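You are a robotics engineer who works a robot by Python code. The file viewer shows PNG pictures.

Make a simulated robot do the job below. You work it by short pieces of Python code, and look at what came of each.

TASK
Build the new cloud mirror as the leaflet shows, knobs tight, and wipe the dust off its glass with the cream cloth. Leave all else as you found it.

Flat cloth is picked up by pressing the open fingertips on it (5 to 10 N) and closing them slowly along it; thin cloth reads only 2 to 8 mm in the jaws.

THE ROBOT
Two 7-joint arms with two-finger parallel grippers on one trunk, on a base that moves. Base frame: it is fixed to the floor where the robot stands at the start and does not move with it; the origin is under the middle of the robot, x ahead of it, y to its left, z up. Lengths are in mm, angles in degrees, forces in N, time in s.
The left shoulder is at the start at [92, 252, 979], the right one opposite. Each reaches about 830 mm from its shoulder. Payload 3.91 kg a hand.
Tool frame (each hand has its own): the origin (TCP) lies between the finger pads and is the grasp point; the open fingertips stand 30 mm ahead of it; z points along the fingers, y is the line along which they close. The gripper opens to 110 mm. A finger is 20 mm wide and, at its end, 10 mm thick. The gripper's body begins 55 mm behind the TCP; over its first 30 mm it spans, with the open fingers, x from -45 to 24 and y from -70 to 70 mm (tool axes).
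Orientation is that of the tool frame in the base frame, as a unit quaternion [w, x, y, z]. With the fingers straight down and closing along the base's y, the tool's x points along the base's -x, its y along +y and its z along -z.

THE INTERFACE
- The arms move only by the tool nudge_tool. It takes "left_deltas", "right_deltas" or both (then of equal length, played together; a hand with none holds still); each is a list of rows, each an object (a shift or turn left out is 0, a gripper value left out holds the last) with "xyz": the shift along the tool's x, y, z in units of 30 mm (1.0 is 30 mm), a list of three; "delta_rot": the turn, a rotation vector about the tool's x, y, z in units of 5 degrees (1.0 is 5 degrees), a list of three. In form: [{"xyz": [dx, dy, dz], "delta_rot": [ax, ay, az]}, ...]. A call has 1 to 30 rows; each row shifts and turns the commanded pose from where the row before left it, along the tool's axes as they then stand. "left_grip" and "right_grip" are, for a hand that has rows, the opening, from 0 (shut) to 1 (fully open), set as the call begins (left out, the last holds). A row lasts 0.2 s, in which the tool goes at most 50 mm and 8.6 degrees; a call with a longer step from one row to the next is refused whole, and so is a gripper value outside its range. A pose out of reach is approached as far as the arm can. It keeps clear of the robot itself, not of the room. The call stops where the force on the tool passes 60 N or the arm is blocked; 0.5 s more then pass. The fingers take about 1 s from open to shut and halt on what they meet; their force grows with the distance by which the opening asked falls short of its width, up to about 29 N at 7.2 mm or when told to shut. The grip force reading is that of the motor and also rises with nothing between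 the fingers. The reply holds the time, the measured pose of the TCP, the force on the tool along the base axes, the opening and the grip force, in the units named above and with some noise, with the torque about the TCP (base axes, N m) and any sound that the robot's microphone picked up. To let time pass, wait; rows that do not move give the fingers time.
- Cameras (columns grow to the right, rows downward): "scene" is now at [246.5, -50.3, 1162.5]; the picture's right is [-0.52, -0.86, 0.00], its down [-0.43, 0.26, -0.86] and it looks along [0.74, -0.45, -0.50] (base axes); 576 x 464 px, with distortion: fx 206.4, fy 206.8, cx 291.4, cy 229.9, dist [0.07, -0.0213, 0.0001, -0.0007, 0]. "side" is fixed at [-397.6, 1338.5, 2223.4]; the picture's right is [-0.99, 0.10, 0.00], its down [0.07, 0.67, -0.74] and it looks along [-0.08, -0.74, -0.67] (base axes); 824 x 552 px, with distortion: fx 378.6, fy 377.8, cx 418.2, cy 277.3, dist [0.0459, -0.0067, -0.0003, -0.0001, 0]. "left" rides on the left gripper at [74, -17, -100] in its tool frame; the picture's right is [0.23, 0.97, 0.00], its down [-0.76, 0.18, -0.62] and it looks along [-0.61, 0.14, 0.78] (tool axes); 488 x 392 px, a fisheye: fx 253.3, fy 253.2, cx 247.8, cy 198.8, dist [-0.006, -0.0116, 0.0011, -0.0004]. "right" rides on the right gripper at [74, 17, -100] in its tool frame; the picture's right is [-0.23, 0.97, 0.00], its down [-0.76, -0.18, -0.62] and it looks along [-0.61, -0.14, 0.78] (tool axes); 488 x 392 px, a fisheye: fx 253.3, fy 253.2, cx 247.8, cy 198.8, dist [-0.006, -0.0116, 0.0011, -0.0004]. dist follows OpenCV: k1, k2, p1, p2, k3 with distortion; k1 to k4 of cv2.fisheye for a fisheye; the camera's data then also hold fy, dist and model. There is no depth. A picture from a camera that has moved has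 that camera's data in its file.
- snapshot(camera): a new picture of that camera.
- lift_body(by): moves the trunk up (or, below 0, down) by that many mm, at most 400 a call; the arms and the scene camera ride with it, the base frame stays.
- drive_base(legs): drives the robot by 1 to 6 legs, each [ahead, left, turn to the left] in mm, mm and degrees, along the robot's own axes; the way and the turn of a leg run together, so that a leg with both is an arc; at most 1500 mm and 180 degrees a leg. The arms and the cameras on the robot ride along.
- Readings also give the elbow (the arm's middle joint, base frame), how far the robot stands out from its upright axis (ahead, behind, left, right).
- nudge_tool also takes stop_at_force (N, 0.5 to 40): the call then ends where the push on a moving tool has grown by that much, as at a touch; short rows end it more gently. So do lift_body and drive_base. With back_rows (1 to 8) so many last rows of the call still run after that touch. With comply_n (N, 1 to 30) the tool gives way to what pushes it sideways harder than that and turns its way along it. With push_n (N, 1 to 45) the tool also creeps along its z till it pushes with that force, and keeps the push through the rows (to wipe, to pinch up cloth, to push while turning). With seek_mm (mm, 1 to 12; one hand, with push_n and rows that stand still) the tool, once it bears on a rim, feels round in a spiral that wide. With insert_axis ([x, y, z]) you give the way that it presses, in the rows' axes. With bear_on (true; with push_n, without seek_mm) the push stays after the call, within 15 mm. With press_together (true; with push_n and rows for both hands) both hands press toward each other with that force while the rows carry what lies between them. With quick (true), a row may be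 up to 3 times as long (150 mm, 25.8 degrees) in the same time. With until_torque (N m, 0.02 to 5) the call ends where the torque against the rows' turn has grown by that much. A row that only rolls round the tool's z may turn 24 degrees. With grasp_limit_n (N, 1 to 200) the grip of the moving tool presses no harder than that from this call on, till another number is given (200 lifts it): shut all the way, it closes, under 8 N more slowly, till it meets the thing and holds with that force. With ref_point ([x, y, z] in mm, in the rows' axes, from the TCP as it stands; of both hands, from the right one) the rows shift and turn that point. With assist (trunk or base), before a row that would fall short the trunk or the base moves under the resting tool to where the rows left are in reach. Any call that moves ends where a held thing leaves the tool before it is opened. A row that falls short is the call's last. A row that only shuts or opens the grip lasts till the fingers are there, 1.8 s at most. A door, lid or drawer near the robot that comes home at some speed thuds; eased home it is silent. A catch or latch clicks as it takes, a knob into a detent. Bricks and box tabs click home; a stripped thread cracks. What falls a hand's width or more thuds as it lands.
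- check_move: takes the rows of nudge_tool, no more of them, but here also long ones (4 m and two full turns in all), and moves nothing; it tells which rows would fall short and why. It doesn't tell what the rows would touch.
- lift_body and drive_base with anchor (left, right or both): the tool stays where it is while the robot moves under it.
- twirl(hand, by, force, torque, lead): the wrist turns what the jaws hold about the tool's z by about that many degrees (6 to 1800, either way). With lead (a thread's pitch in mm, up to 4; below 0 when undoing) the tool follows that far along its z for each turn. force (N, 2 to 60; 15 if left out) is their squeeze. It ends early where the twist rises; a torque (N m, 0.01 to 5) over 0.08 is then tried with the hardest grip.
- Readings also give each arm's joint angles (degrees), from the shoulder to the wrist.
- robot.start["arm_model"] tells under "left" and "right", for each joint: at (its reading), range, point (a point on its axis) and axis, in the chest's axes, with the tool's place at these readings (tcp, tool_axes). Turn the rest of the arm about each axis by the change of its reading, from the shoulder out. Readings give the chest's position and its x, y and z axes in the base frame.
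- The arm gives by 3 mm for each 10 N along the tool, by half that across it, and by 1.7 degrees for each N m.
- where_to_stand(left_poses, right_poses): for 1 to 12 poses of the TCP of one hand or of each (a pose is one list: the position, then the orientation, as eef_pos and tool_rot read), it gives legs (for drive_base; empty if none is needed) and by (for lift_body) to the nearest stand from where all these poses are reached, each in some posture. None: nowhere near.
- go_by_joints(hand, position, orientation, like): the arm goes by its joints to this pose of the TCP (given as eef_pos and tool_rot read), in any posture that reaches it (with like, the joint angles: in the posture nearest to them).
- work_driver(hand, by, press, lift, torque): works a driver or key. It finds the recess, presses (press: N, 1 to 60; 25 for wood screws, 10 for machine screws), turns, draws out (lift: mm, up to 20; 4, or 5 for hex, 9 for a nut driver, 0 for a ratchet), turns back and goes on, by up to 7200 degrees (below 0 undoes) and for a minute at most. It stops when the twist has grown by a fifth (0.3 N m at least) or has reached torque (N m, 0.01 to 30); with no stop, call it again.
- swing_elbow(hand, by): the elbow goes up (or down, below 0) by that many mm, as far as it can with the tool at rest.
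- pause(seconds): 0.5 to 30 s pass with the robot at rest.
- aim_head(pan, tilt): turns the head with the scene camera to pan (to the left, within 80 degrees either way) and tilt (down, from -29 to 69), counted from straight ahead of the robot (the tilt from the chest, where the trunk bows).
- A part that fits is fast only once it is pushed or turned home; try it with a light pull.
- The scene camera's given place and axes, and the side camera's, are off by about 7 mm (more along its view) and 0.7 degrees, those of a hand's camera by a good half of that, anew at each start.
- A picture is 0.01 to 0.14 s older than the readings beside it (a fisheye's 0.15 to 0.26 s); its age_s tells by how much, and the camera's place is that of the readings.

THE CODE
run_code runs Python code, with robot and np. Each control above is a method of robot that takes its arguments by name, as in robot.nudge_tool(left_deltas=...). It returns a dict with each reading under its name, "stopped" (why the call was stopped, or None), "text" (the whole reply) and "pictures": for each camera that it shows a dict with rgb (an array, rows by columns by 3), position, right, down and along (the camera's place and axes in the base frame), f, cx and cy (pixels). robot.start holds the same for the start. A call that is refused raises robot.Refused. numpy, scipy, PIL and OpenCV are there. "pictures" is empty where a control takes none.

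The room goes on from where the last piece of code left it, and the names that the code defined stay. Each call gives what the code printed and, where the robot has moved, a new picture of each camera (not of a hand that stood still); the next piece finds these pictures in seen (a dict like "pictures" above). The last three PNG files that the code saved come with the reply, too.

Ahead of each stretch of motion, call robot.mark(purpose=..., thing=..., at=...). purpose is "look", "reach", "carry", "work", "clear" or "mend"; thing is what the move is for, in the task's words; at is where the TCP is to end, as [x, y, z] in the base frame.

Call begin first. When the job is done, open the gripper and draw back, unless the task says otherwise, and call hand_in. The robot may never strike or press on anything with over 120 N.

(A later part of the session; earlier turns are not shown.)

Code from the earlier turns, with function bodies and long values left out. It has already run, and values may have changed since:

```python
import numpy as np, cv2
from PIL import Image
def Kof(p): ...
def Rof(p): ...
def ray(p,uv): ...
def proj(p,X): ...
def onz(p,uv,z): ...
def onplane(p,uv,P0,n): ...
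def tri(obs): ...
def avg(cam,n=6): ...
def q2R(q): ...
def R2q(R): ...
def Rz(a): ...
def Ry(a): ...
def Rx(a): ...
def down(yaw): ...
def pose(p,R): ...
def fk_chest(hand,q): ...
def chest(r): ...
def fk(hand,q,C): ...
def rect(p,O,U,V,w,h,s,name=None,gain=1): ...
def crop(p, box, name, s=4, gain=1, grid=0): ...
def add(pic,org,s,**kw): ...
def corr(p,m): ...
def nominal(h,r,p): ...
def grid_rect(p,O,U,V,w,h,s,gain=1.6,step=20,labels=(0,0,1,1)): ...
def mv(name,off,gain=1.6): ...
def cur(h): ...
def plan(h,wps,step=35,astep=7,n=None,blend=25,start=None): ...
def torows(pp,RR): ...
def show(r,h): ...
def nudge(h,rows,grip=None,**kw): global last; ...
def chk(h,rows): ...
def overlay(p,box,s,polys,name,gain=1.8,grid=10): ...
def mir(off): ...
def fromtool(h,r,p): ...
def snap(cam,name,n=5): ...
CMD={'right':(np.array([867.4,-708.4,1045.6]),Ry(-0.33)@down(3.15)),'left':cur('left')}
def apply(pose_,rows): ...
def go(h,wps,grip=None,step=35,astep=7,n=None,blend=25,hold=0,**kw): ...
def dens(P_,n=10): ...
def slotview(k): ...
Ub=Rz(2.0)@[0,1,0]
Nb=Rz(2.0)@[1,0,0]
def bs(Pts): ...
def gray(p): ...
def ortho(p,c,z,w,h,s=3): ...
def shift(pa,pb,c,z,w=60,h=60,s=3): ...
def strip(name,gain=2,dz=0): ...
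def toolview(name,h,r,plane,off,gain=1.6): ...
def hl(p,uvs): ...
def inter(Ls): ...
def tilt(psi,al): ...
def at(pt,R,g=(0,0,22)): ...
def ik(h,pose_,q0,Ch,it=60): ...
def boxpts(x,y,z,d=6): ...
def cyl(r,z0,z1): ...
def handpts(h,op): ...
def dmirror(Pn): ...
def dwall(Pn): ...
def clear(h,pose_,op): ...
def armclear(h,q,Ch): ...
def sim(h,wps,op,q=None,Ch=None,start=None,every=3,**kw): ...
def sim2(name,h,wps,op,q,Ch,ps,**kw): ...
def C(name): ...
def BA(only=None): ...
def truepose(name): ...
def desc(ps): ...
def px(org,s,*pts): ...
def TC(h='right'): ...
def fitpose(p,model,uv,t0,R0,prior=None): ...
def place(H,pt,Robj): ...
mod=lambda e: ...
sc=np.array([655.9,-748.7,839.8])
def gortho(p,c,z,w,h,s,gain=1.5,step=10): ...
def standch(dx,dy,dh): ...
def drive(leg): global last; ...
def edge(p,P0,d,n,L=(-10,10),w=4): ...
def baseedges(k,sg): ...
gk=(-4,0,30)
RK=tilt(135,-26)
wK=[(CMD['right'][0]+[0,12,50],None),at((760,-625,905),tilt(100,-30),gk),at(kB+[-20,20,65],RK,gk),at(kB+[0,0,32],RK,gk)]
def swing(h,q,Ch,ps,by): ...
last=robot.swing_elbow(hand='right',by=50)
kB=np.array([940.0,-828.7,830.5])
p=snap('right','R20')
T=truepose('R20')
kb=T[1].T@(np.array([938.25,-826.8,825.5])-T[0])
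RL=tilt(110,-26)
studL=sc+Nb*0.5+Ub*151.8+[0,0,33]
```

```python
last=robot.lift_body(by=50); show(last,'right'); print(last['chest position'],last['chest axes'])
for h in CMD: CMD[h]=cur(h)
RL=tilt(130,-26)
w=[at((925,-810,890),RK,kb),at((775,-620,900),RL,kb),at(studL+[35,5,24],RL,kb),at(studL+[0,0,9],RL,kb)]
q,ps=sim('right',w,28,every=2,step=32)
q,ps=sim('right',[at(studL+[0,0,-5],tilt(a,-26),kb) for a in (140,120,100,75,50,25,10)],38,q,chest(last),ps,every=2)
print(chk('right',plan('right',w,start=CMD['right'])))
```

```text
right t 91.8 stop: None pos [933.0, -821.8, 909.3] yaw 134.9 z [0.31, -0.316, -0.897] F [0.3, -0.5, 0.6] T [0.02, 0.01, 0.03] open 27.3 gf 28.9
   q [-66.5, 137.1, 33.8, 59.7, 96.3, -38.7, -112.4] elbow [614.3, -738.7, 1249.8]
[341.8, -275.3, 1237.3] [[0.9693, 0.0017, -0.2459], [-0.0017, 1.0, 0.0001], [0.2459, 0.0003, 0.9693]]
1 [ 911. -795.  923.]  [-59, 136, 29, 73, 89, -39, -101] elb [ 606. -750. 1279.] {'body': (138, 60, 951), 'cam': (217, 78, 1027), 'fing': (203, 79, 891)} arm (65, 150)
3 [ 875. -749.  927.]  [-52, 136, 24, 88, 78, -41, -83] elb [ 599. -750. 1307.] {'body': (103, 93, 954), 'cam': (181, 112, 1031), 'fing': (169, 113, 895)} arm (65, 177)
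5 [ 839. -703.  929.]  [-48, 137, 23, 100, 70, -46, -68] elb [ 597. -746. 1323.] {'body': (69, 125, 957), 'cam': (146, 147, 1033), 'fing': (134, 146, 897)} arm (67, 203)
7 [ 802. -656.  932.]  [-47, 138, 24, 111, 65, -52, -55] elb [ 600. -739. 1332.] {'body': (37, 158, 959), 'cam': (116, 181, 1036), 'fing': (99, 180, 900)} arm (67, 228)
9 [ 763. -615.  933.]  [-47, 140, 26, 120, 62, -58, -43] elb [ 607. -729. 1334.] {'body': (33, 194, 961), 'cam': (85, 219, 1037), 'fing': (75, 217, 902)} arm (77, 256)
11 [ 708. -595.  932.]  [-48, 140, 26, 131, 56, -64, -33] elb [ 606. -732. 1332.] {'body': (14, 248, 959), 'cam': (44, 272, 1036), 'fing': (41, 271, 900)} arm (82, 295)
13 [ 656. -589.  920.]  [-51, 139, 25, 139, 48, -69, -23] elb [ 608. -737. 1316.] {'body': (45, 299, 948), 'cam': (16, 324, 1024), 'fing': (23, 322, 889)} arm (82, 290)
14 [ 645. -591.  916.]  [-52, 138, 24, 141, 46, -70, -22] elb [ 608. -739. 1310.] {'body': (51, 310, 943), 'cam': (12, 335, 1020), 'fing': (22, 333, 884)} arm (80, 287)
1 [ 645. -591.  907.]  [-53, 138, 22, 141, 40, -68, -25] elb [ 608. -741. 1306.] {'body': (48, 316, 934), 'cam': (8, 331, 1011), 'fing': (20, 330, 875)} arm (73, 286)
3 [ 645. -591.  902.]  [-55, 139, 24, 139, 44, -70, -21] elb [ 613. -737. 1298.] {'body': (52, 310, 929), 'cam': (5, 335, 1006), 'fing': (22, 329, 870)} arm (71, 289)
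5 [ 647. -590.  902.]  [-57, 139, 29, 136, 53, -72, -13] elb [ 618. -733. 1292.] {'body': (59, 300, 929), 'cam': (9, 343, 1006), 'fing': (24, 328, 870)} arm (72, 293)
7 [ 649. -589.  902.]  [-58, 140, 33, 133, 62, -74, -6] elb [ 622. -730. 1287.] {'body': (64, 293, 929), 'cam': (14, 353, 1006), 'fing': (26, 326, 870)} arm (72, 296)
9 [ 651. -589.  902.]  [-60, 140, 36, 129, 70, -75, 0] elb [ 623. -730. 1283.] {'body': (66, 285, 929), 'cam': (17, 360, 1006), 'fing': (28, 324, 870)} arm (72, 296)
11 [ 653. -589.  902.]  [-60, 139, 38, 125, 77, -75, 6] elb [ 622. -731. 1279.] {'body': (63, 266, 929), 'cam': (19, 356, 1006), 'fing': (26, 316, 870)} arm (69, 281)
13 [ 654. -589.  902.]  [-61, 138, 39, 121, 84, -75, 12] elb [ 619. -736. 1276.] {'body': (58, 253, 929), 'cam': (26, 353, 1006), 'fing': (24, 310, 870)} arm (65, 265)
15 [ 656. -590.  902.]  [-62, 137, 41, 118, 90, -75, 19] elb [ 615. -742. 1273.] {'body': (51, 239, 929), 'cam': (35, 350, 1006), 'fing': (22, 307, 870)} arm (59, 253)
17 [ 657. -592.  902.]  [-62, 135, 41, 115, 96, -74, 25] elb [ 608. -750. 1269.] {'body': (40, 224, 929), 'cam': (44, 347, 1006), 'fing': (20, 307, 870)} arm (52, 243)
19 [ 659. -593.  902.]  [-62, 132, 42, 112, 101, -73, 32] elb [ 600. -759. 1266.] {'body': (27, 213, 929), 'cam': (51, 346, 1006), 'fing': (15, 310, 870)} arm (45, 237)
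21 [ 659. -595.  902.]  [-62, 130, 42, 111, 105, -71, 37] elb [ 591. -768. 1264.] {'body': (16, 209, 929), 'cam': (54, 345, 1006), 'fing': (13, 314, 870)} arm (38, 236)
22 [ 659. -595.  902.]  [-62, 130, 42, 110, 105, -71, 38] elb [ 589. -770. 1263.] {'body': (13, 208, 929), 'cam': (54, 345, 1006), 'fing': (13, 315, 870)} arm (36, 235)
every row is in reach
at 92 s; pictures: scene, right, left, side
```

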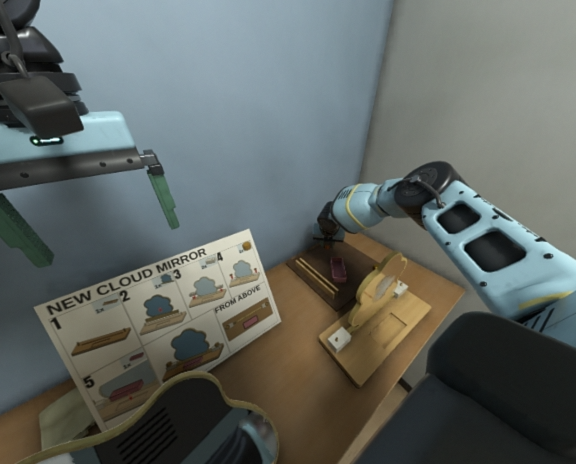

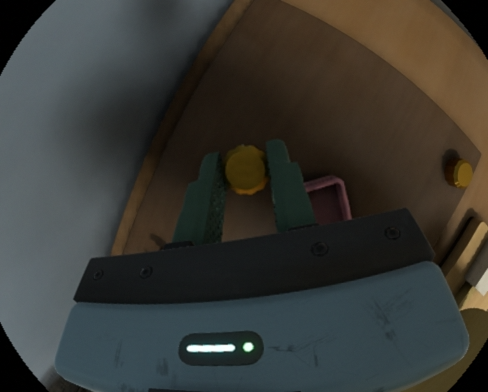

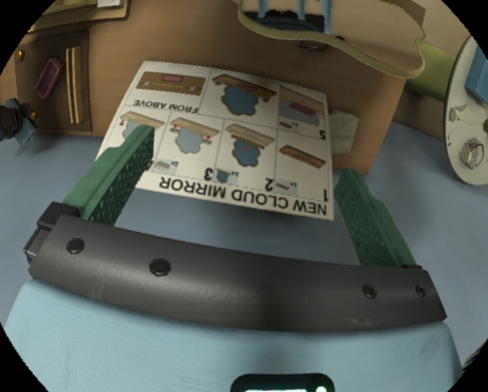

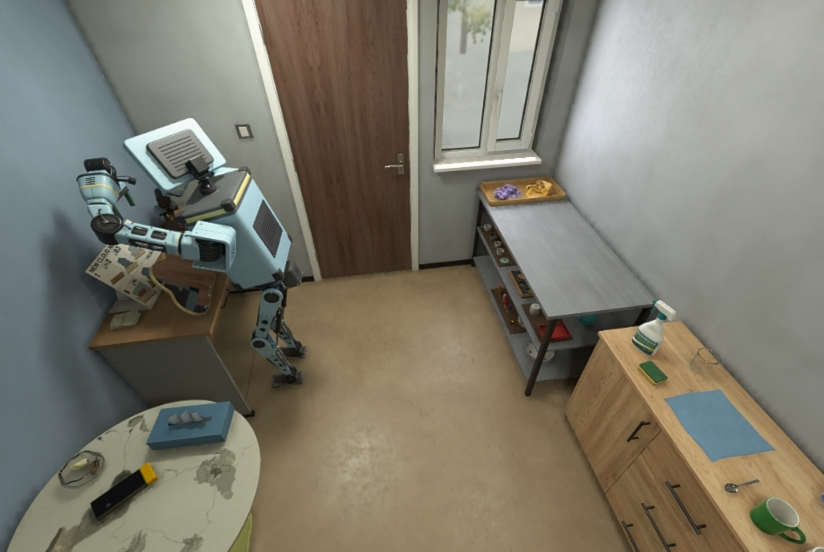

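```python
RL=tilt(126,-26)
w=[at((925,-810,890),RK,kb),at((775,-615,900),tilt(120,-26),kb),at(studL+[35,12,24],tilt(120,-26),kb),at(studL+[0,0,9],RL,kb)]
go('right',w,step=32)
p=snap('right','R21');snap('scene','S21')
print(desc(CMD['right']),desc(cur('right'))); T=truepose('R21'); print(bs(T[0]+T[1]@kb))
def bortho(k,u,dz,s=10,w=70,gain=1.6): return grid_rect(C(k),sc+Ub*(u+w/2)+Nb*(w/2)+[0,0,dz],-Ub,-Nb,w,w,s,gain,5,(u+w/2,w/2,-1,-1))
Image.fromarray(np.hstack([bortho('R21',140,24),bortho('R21',140,bs(T[0]+T[1]@kb)[2]+20)])).save('a.png')
Image.fromarray(grid_rect(p,sc+Ub*190+Nb*60,-Ub,-Nb,150,160,6,1.6,10,(190,60,-1,-1))).save('b.png')
```

```text
right t 95.3 stop: None pos [645.4, -592.9, 917.9] yaw 126.0 z [0.26, -0.349, -0.9] F [-0.6, -0.6, -1.0] T [0.0, 0.02, -0.01] open 27.3 gf 29.0
   q [-53.4, 135.7, 27.0, 140.0, 48.3, -71.9, -21.8] elbow [600.7, -749.6, 1301.6]
   ! right joints allow a turn about the tool's z of: [200.0, -160.0]
([645.8, -590.4, 915.8], 'yaw 126.00', 'tilt -26.00', 'roll -0.00') ([645.4, -592.9, 917.9], 'yaw 125.99', 'tilt -25.79', 'roll -0.31')
[  0.1 149.5  44.1]
at 95 s; pictures: scene, right, side, a.png, b.png
```

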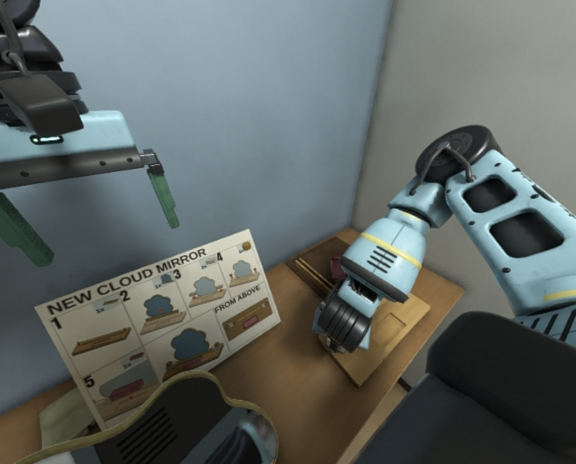

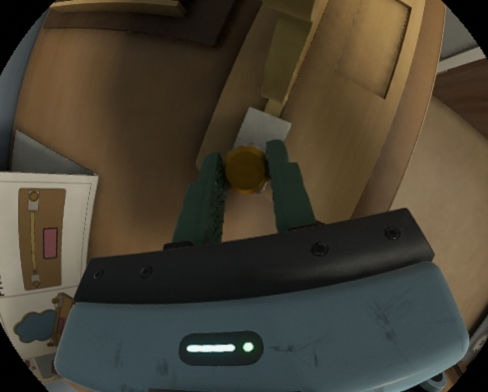

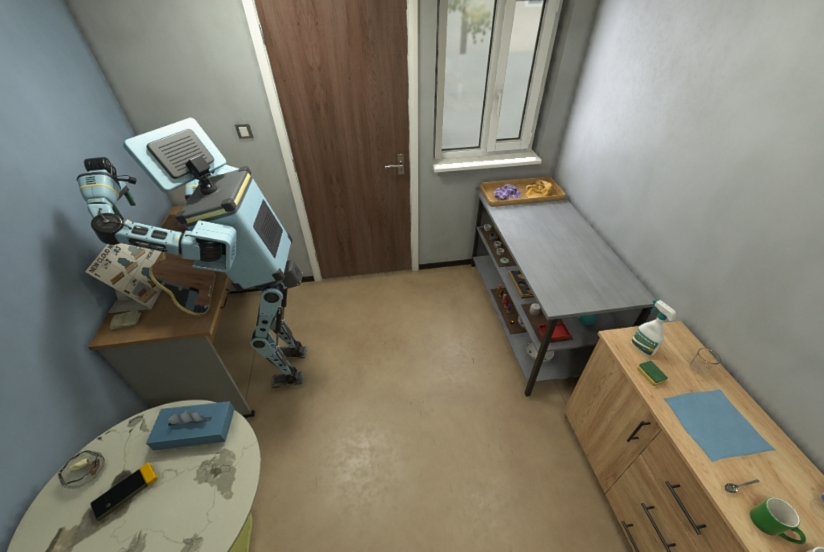

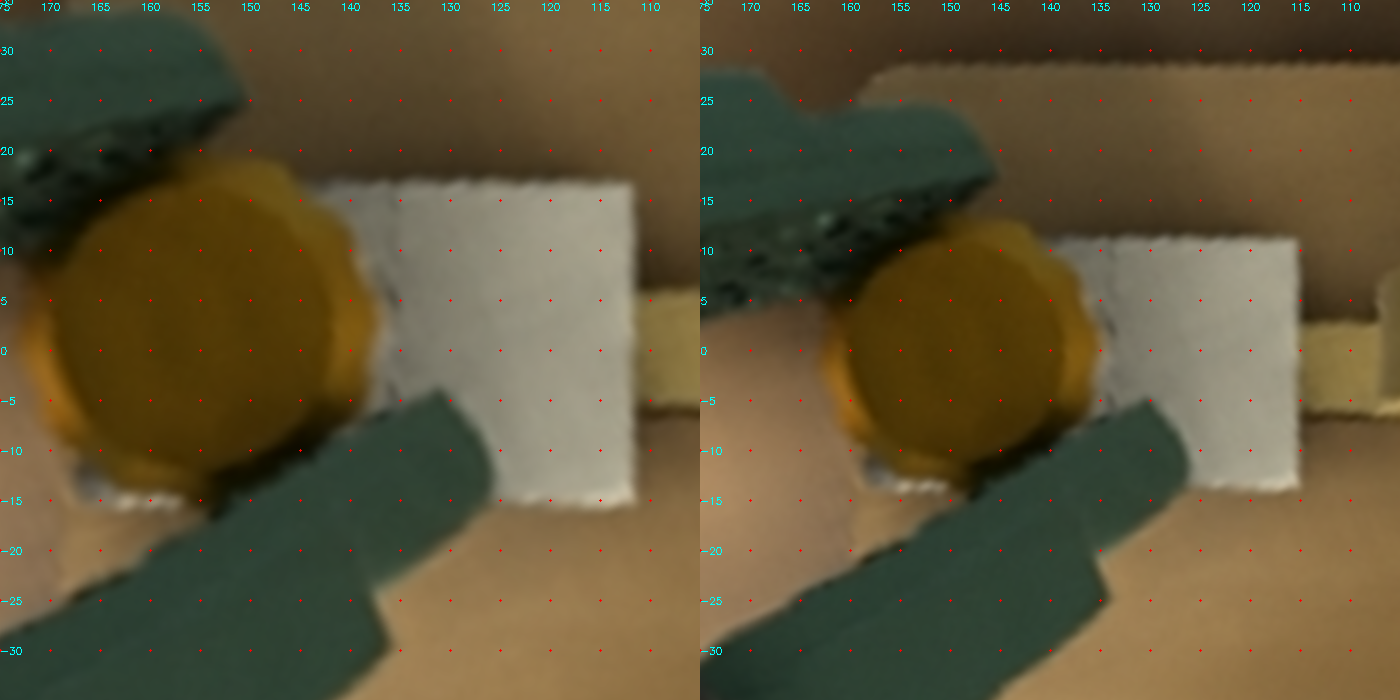

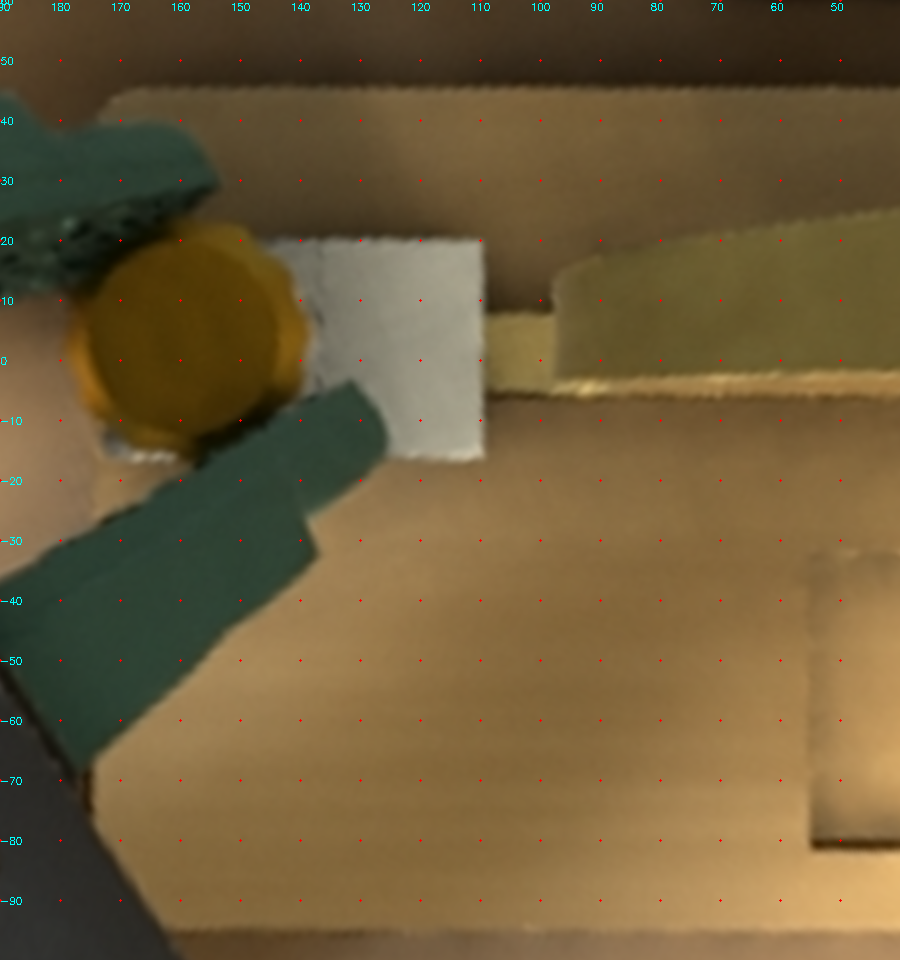

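```python
CMD['right']=at(T[0]+T[1]@kb,RL,kb); studL=sc+Nb*0.65+Ub*152.4+[0,0,33]
go('right',[at(studL+[0,0,6],RL,kb),at(studL+[0,0,2],RL,kb)],n=4,blend=1)
def knobcheck(k):
    p=snap('right',k); T=truepose(k); Z=np.array([0,0,24.])
    b=16+edge(p,sc+Z+Nb*16+Ub*122,Ub,Nb,(-6,6)); f=-16+edge(p,sc+Z-Nb*16+Ub*117,Ub,Nb,(-3,3)); e=111+edge(p,sc+Z+Ub*111+Nb*11,Nb,Ub,(-3,3))
    print('clamp',b,f,e,'-> stud',(b+f)/2,e+40.8,'knob',bs(T[0]+T[1]@kb))
    Image.fromarray(np.hstack([bortho(k,140,24),bortho(k,140,bs(T[0]+T[1]@kb)[2]+20)])).save('a.png')
knobcheck('R22')
```

```text
right t 96.4 stop: None pos [645.9, -588.6, 908.5] yaw 126.0 z [0.259, -0.351, -0.9] F [0.6, -0.5, -0.2] T [-0.04, -0.03, -0.01] open 27.3 gf 29.5
   q [-55.9, 136.6, 28.3, 139.0, 47.6, -72.6, -20.8] elbow [607.0, -744.4, 1291.8]
   ! right joints allow a turn about the tool's z of: [200.0, -160.0]
clamp 16.5 -15.399999999999999 112.0 -> stud 0.5500000000000007 152.8 knob [  0.8 153.8  34.7]
at 96 s; pictures: scene, right, side, a.png
```

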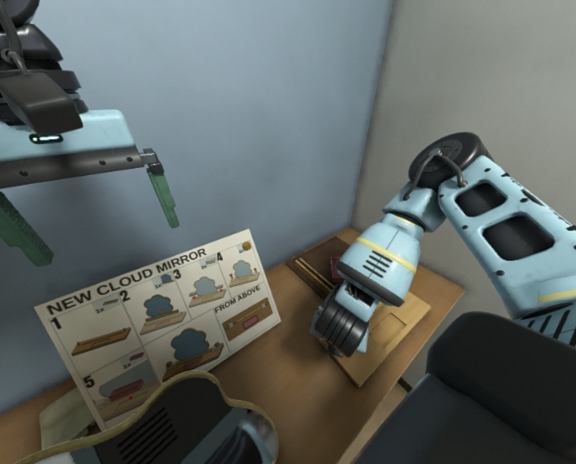

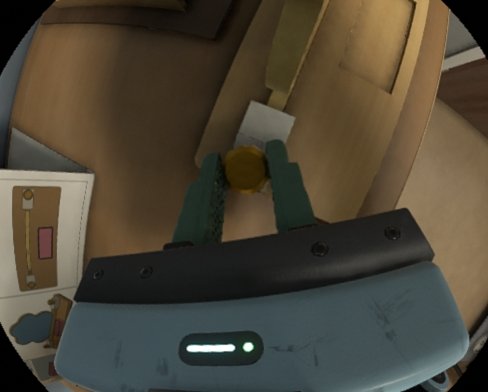

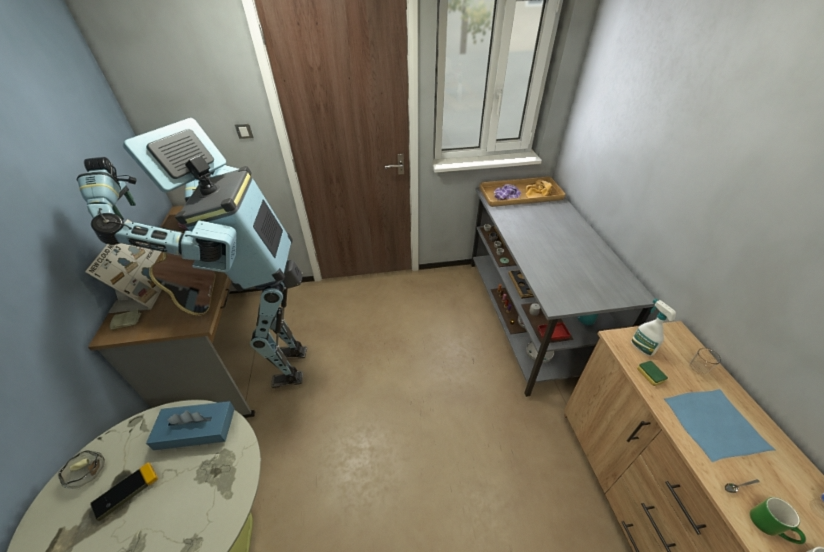

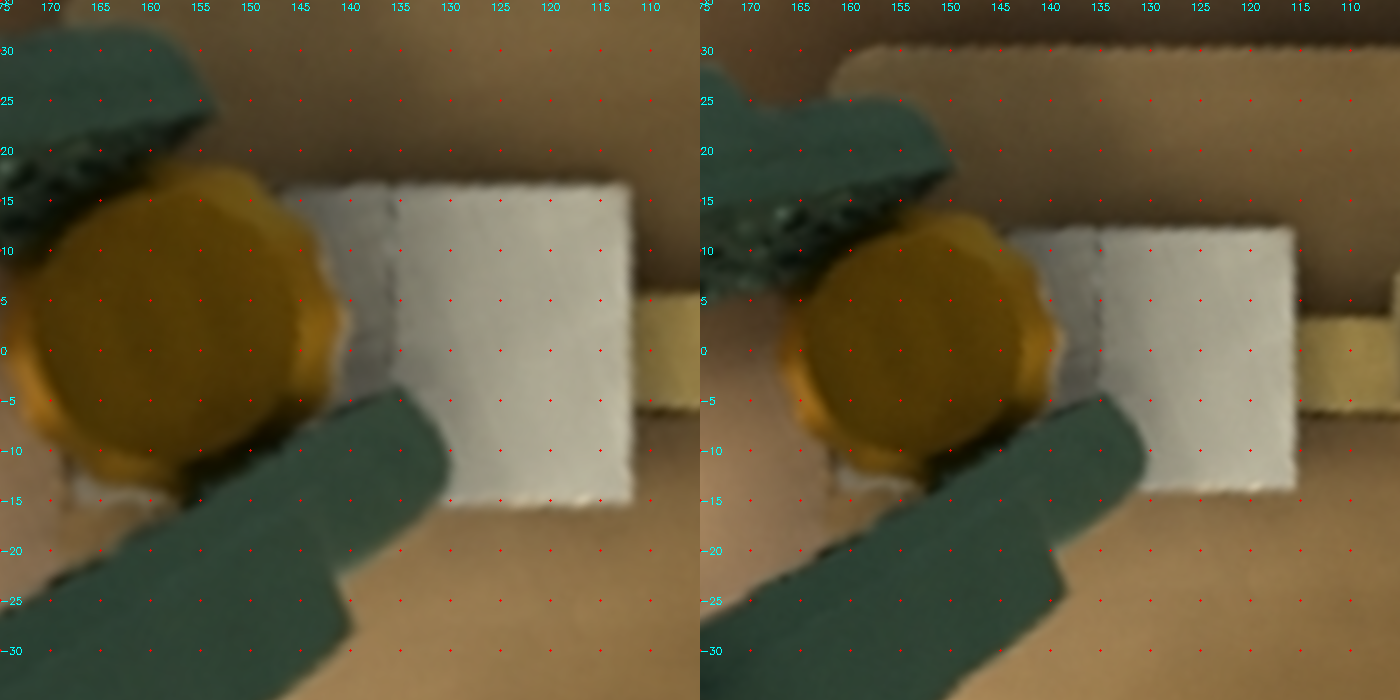

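```python
axL=studL-1.0*Ub-0.2*Nb
robot.mark(purpose='work',thing='knob onto the left stud',at=at(axL+[0,0,-9],RL,kb)[0].round().tolist())
go('right',[at(axL+[0,0,1.5],RL,kb),at(axL+[0,0,-11],RL,kb)],n=10,blend=0.3,stop_at_force=5)
knobcheck('R23')
```

```text
right t 98.2 stop: stopped in row 7 (right hand): the force on the tool changed by as much as was asked; the commanded pose now lies on the row's line, as far along as the tool got pos [645.4, -591.0, 901.7] yaw 126.1 z [0.256, -0.351, -0.9] F [-0.1, -1.0, 0.8] T [-0.08, 0.1, 0.01] open 27.3 gf 28.9
   q [-57.0, 136.8, 28.0, 138.2, 46.8, -72.2, -20.5] elbow [609.3, -743.0, 1287.2]
   ! right joints allow a turn about the tool's z of: [200.0, -160.0]
   ! stopped in row 7 (right hand): the force on the tool changed by as much as was asked; the commanded pose now lies on the row's line, as far along as the tool got
clamp 16.5 -15.8 111.4 -> stud 0.34999999999999964 152.2 knob [  0.1 151.4  27.9]
at 98 s; pictures: scene, right, side, a.png
```

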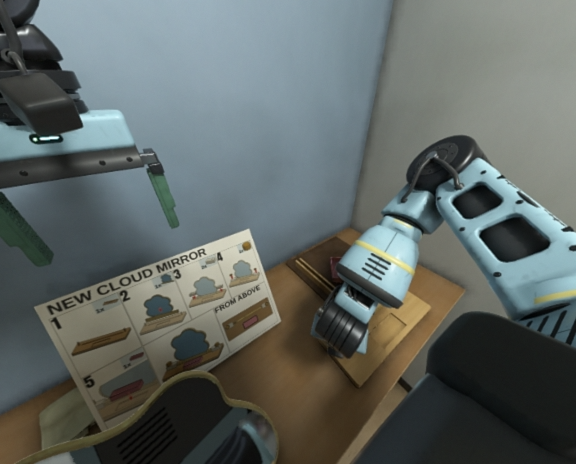

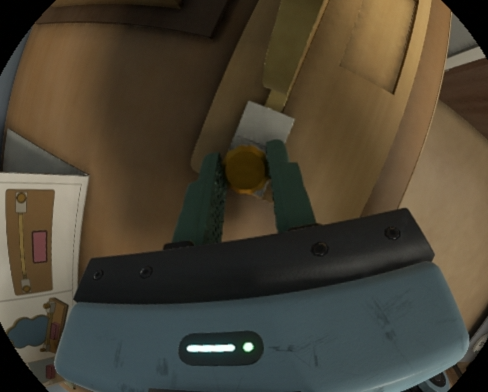

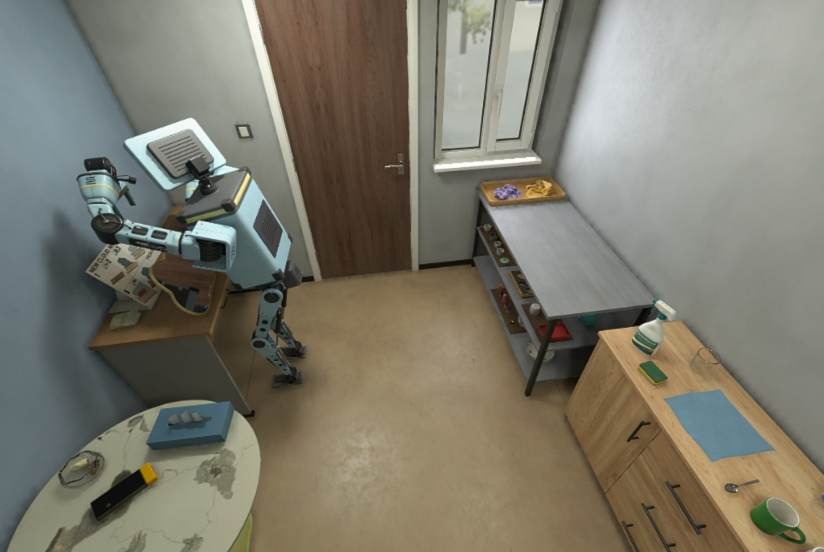

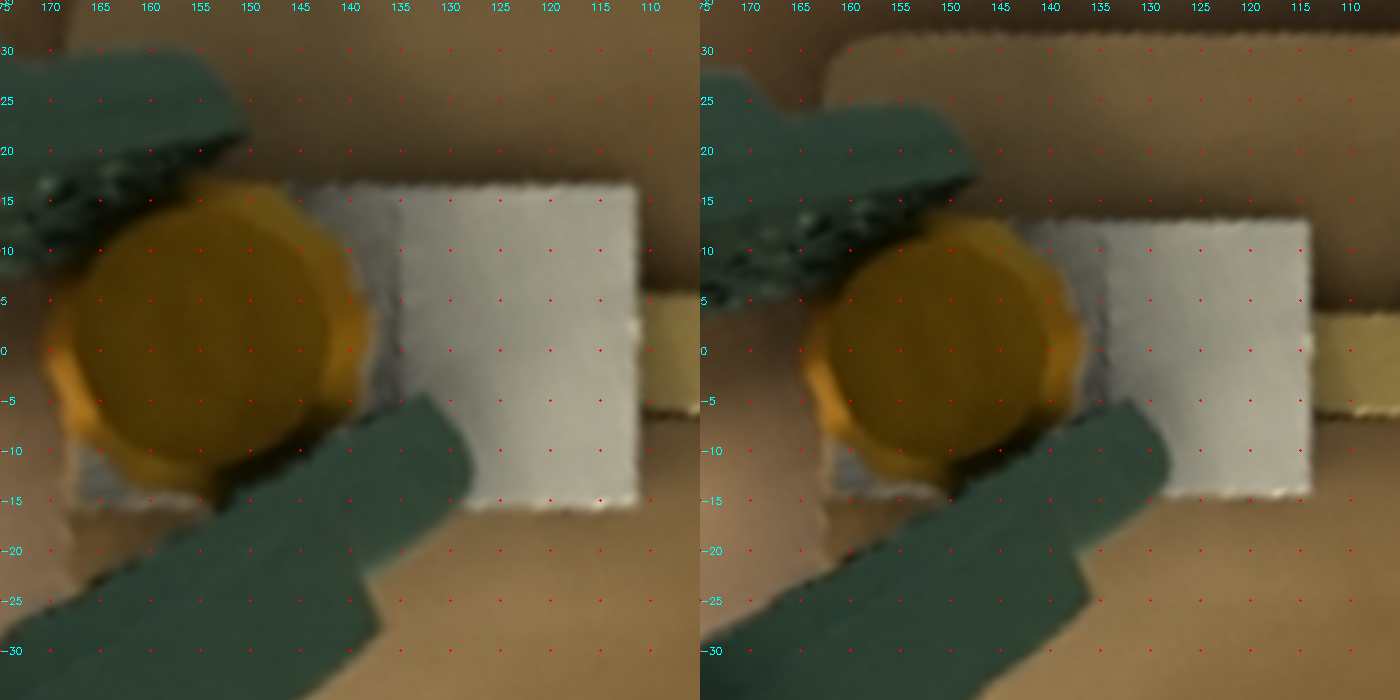

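```python
def vert(al): return tilt(0,al).T@np.array([0,0,-1.])
def turnrows(al,deg,dz=0,step=8.4):
    n=int(np.ceil(abs(deg)/step)); v=vert(al)
    return [{'xyz':(v*dz/n/30).tolist(),'delta_rot':(v*deg/n/5).tolist()} for i in range(n)]
rows=turnrows(-26,112)
print(robot.check_move(right_deltas=rows,ref_point=kb.tolist())['text'])
nudge('right',rows+[{}],ref_point=kb.tolist(),push_n=4,insert_axis=vert(-26).tolist(),until_torque=0.3)
p=snap('right','R24');T=truepose('R24');print(bs(T[0]+T[1]@kb))
Image.fromarray(np.hstack([bortho('R24',140,24),bortho('R24',140,bs(T[0]+T[1]@kb)[2]+20)])).save('a.png')
```

```text
every row is in reach
right t 101.5 stop: None pos [658.9, -594.1, 901.8] yaw 14.2 z [-0.426, -0.108, -0.898] F [-1.0, -5.7, 2.6] T [-0.2, 0.14, 0.05] open 27.3 gf 28.5
   q [-63.1, 130.4, 43.2, 110.4, 103.7, -72.5, 36.2] elbow [590.9, -767.0, 1260.5]
   ! right joints allow a turn about the tool's z of: [140.0, -200.0]
[  0.2 152.1  28. ]
at 101 s; pictures: scene, right, side, a.png
```

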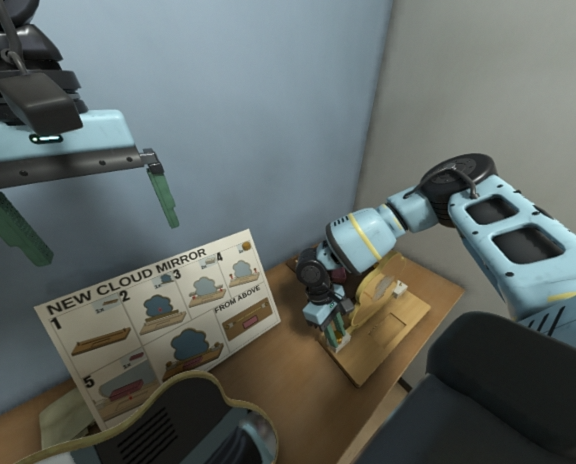

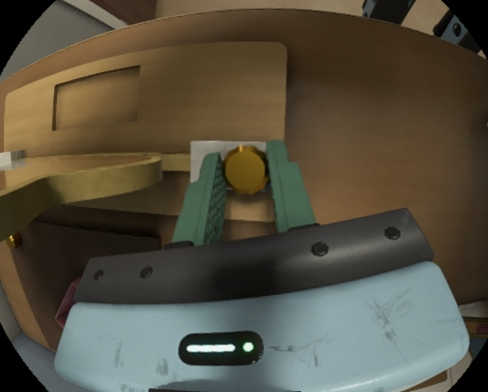

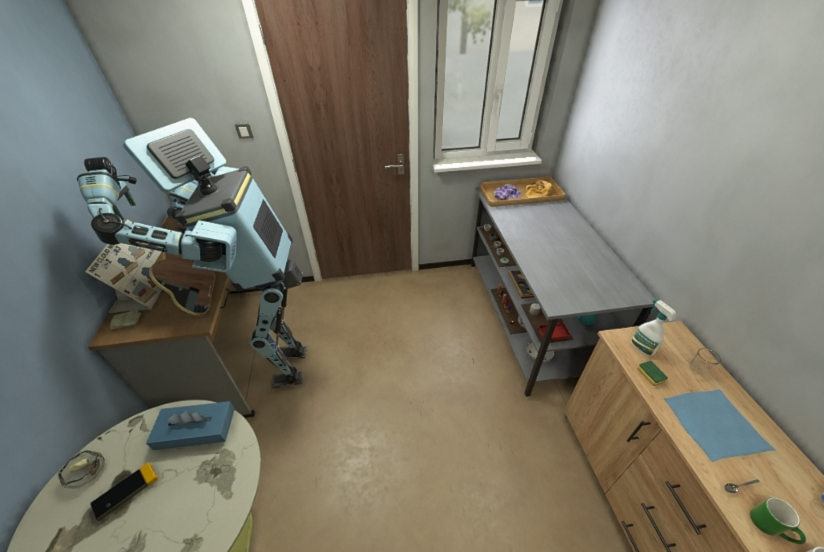

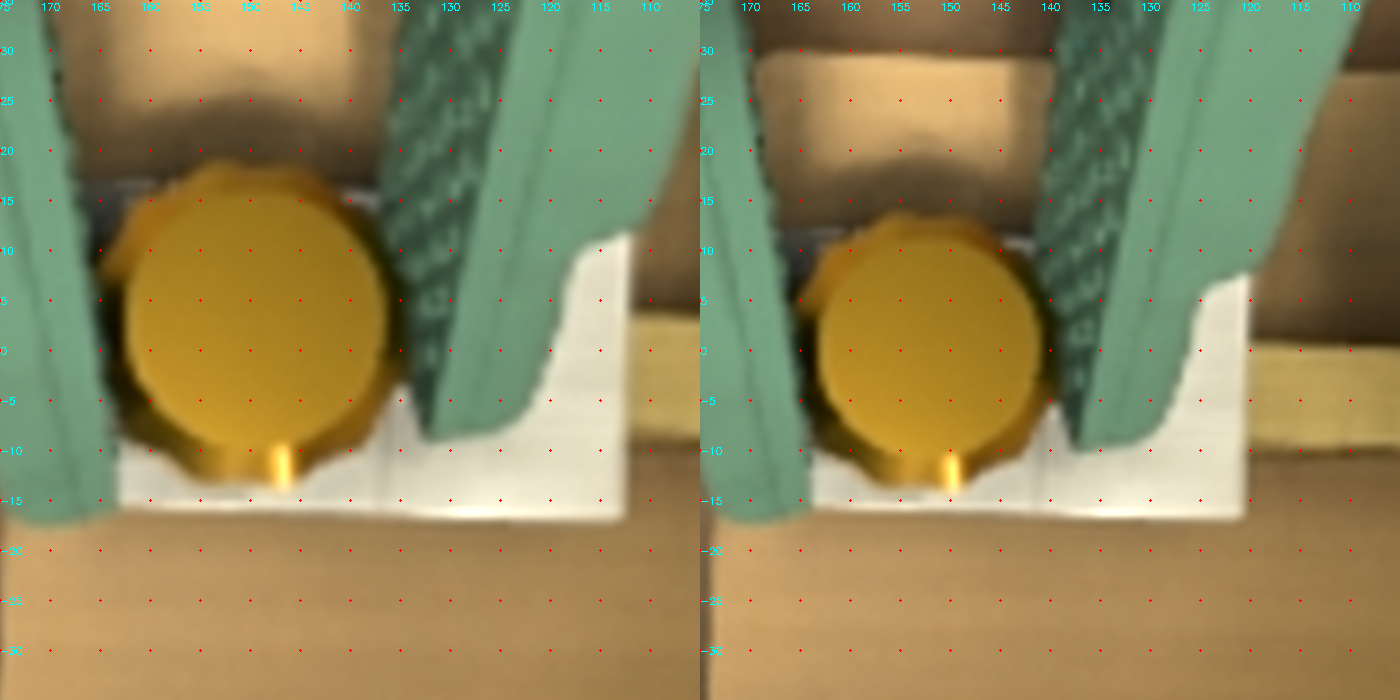

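```python
snap('scene','S24');snap('left','L24')
def wide(k,dz=0,gain=1.6): return grid_rect(C(k),sc+Ub*190+Nb*60+[0,0,dz],-Ub,-Nb,390,180,3.5,gain,10,(190,60,-1,-1))
Image.fromarray(np.vstack([wide('R24'),wide('R23')])).save('a.png')
Image.fromarray(np.vstack([wide('S24'),wide('S21')])).save('b.png')
print(clear('right',T,28),armclear('right',last['right_joint angles'],chest(last)))
crop(C('S24'),(290,190,460,390),'c.png',6,1.8,10);
```

```text
{'body': (18, 209, 929), 'cam': (54, 345, 1006), 'fing': (18, 314, 870)} (39, 235)
at 101 s; pictures: a.png, b.png, c.png
```

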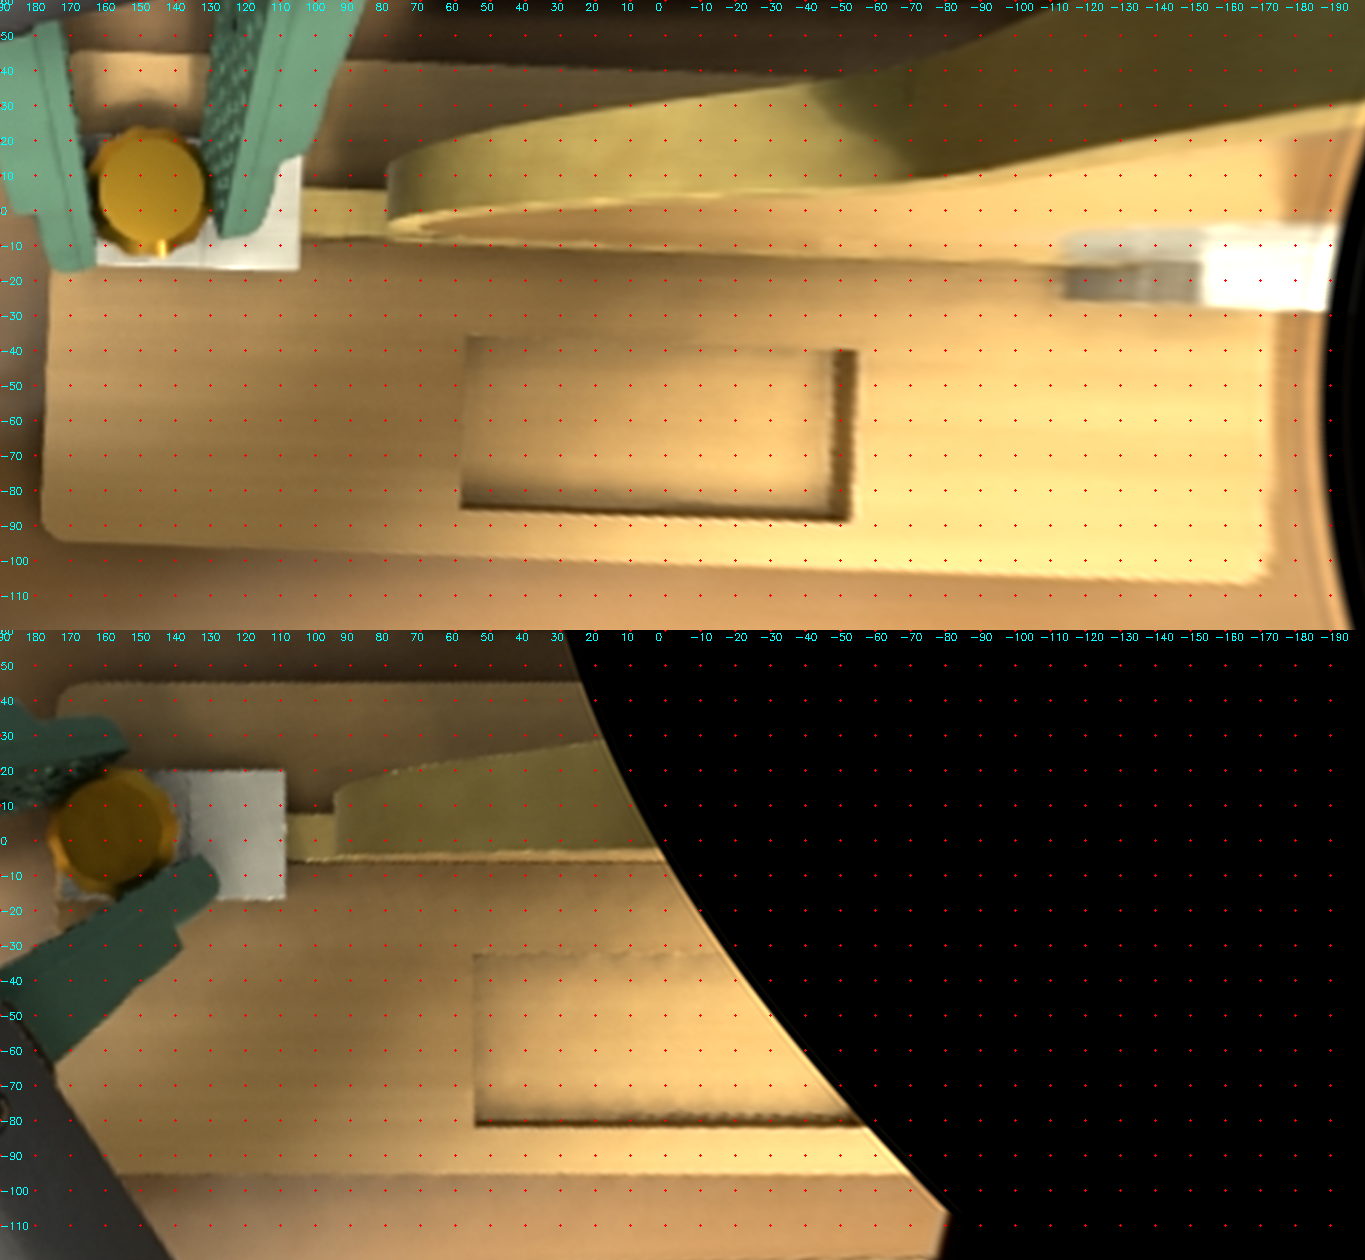

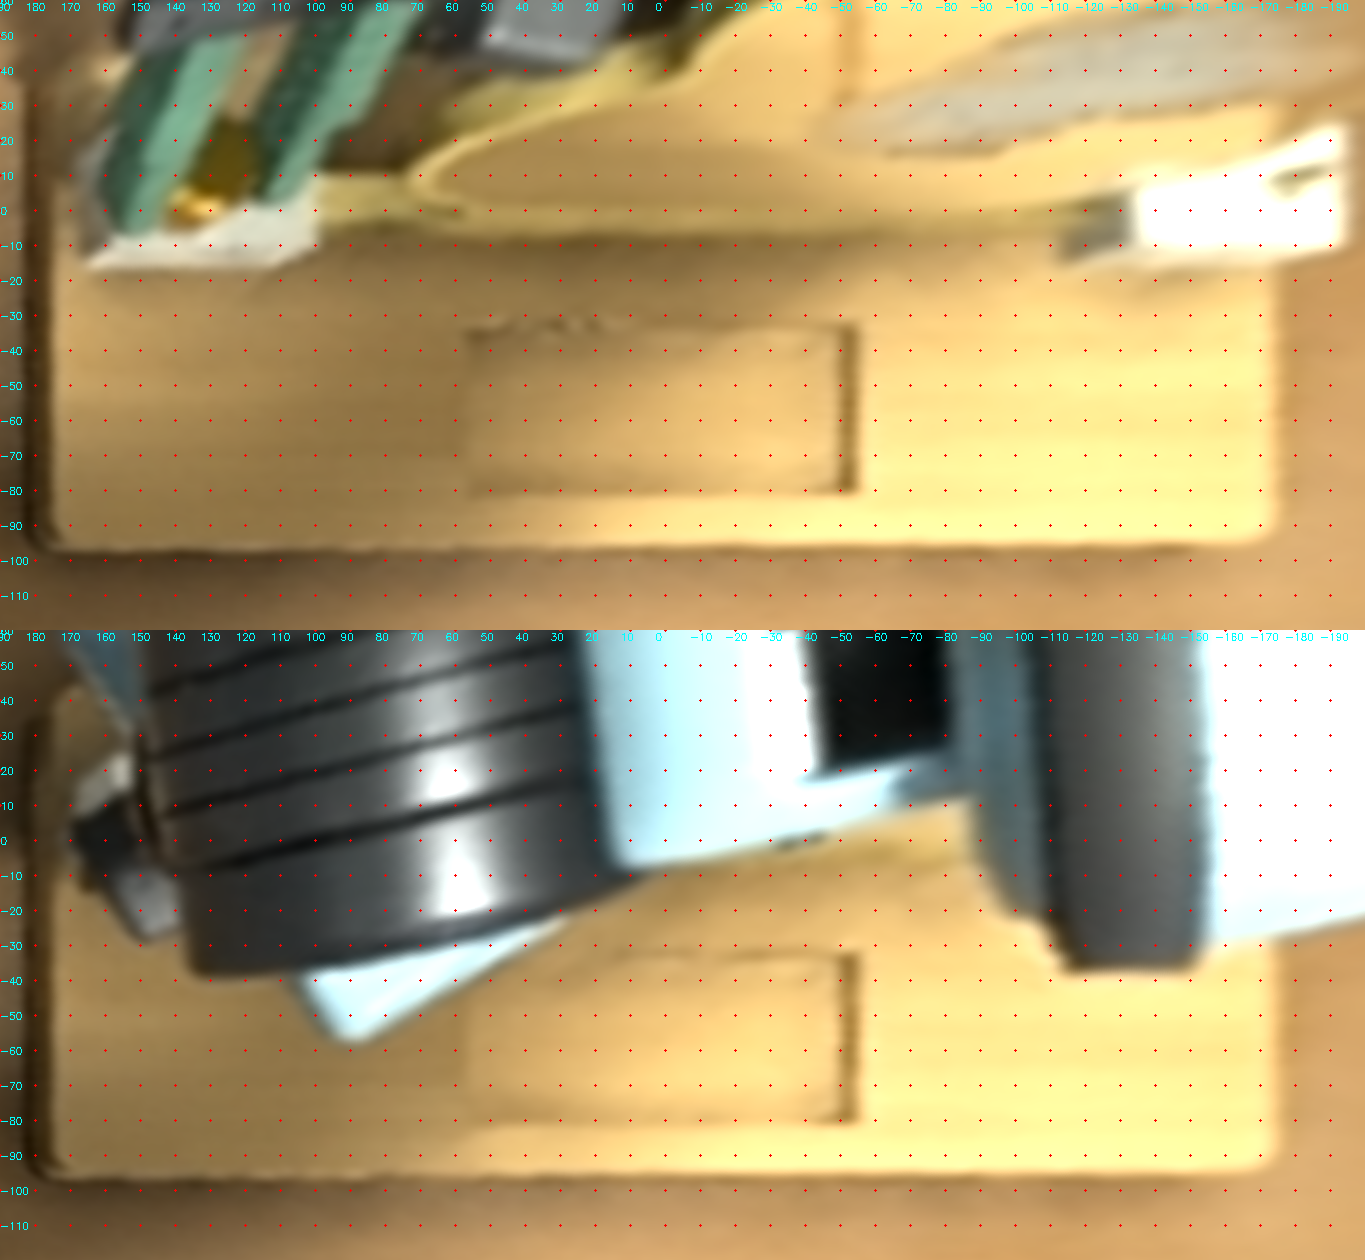

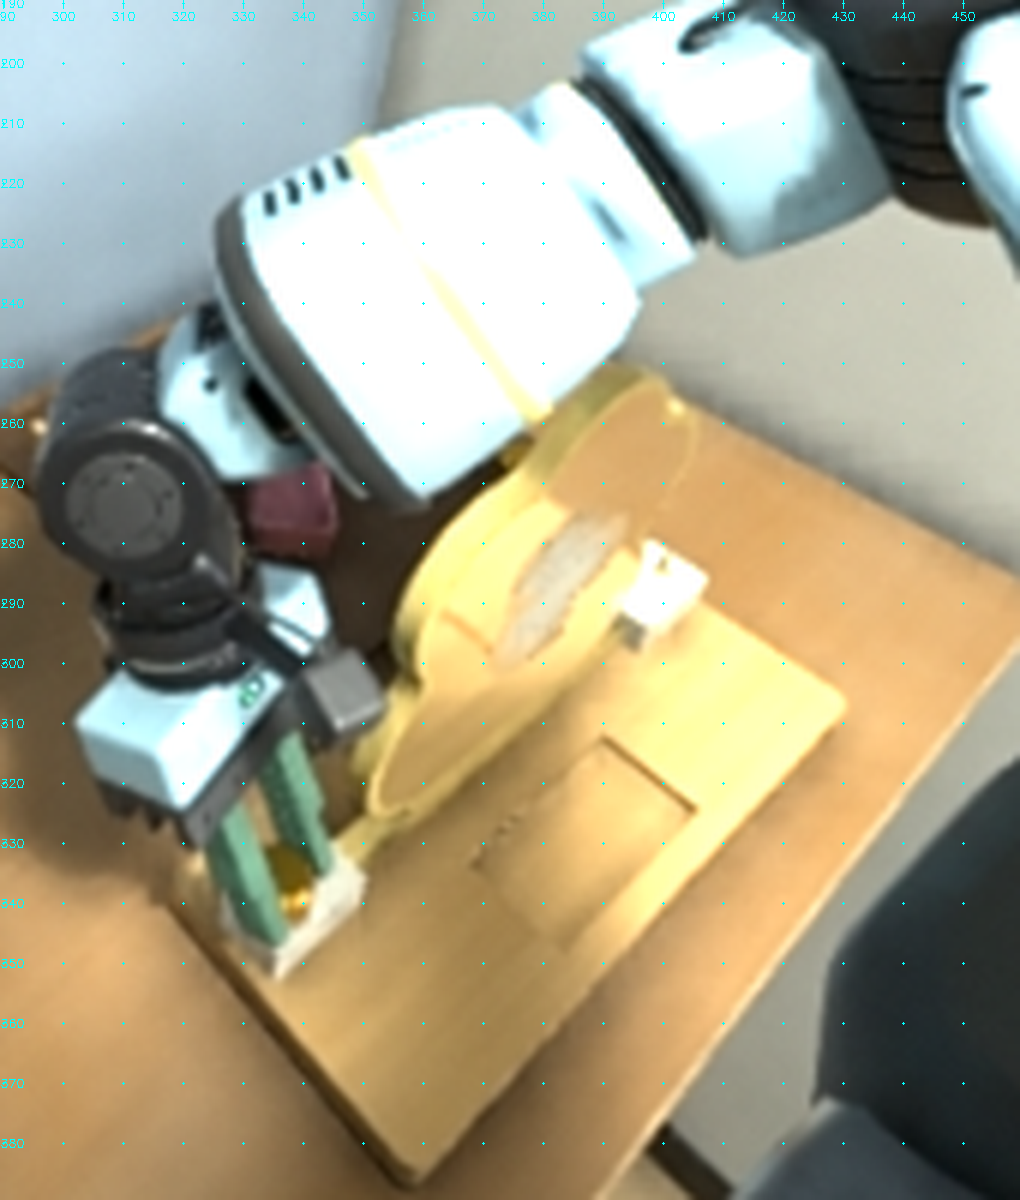

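```python
def brief(r,h='right'):
    R=q2R(r[h+'_tool_rot']); k=np.array(r[h+'_eef_pos'])+R@kb
    print('t',r['time'],'yaw %.1f'%np.degrees(np.arctan2(-R[0,1],R[1,1])),'k',bs(k),'F',r[h+'_force'],'T',r[h+'_torque'],'op',r[h+'_opening'],r[h+'_grasp_force'],r['stopped'],[l for l in r['text'].split('\n') if 'sound' in l or 'hear' in l],'arm',armclear(h,r[h+'_joint angles'],chest(r)))
def back(al,deg,first=None,op=39):
    global last
    last=robot.nudge_tool(right_deltas=[first or {}]+turnrows(al,-deg),right_grip=op/110,ref_point=kb.tolist()); brief(last)
def stroke(al,deg,dz,lim=14,ut=0.2):
    global last
    last=robot.nudge_tool(right_deltas=[{}],right_grip=0,grasp_limit_n=lim); brief(last)
    last=robot.nudge_tool(right_deltas=turnrows(al,deg,dz),ref_point=kb.tolist(),until_torque=ut); brief(last)
    return last['stopped']
robot.mark(purpose='work',thing='left knob',at=last['right_eef_pos'])
back(-26,112)
knobcheck('R25')
```

```text
t 105.6 yaw 126.1 k [  0.2 152.3  25.6] F [-0.6, 0.3, 0.1] T [0.03, 0.0, 0.05] op 38.8 0.0 None [] arm (72, 292)
clamp 17.2 -14.899999999999999 111.6 -> stud 1.1500000000000004 152.39999999999998 knob [  0.2 152.3  25.6]
at 106 s; pictures: scene, right, side, a.png
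```

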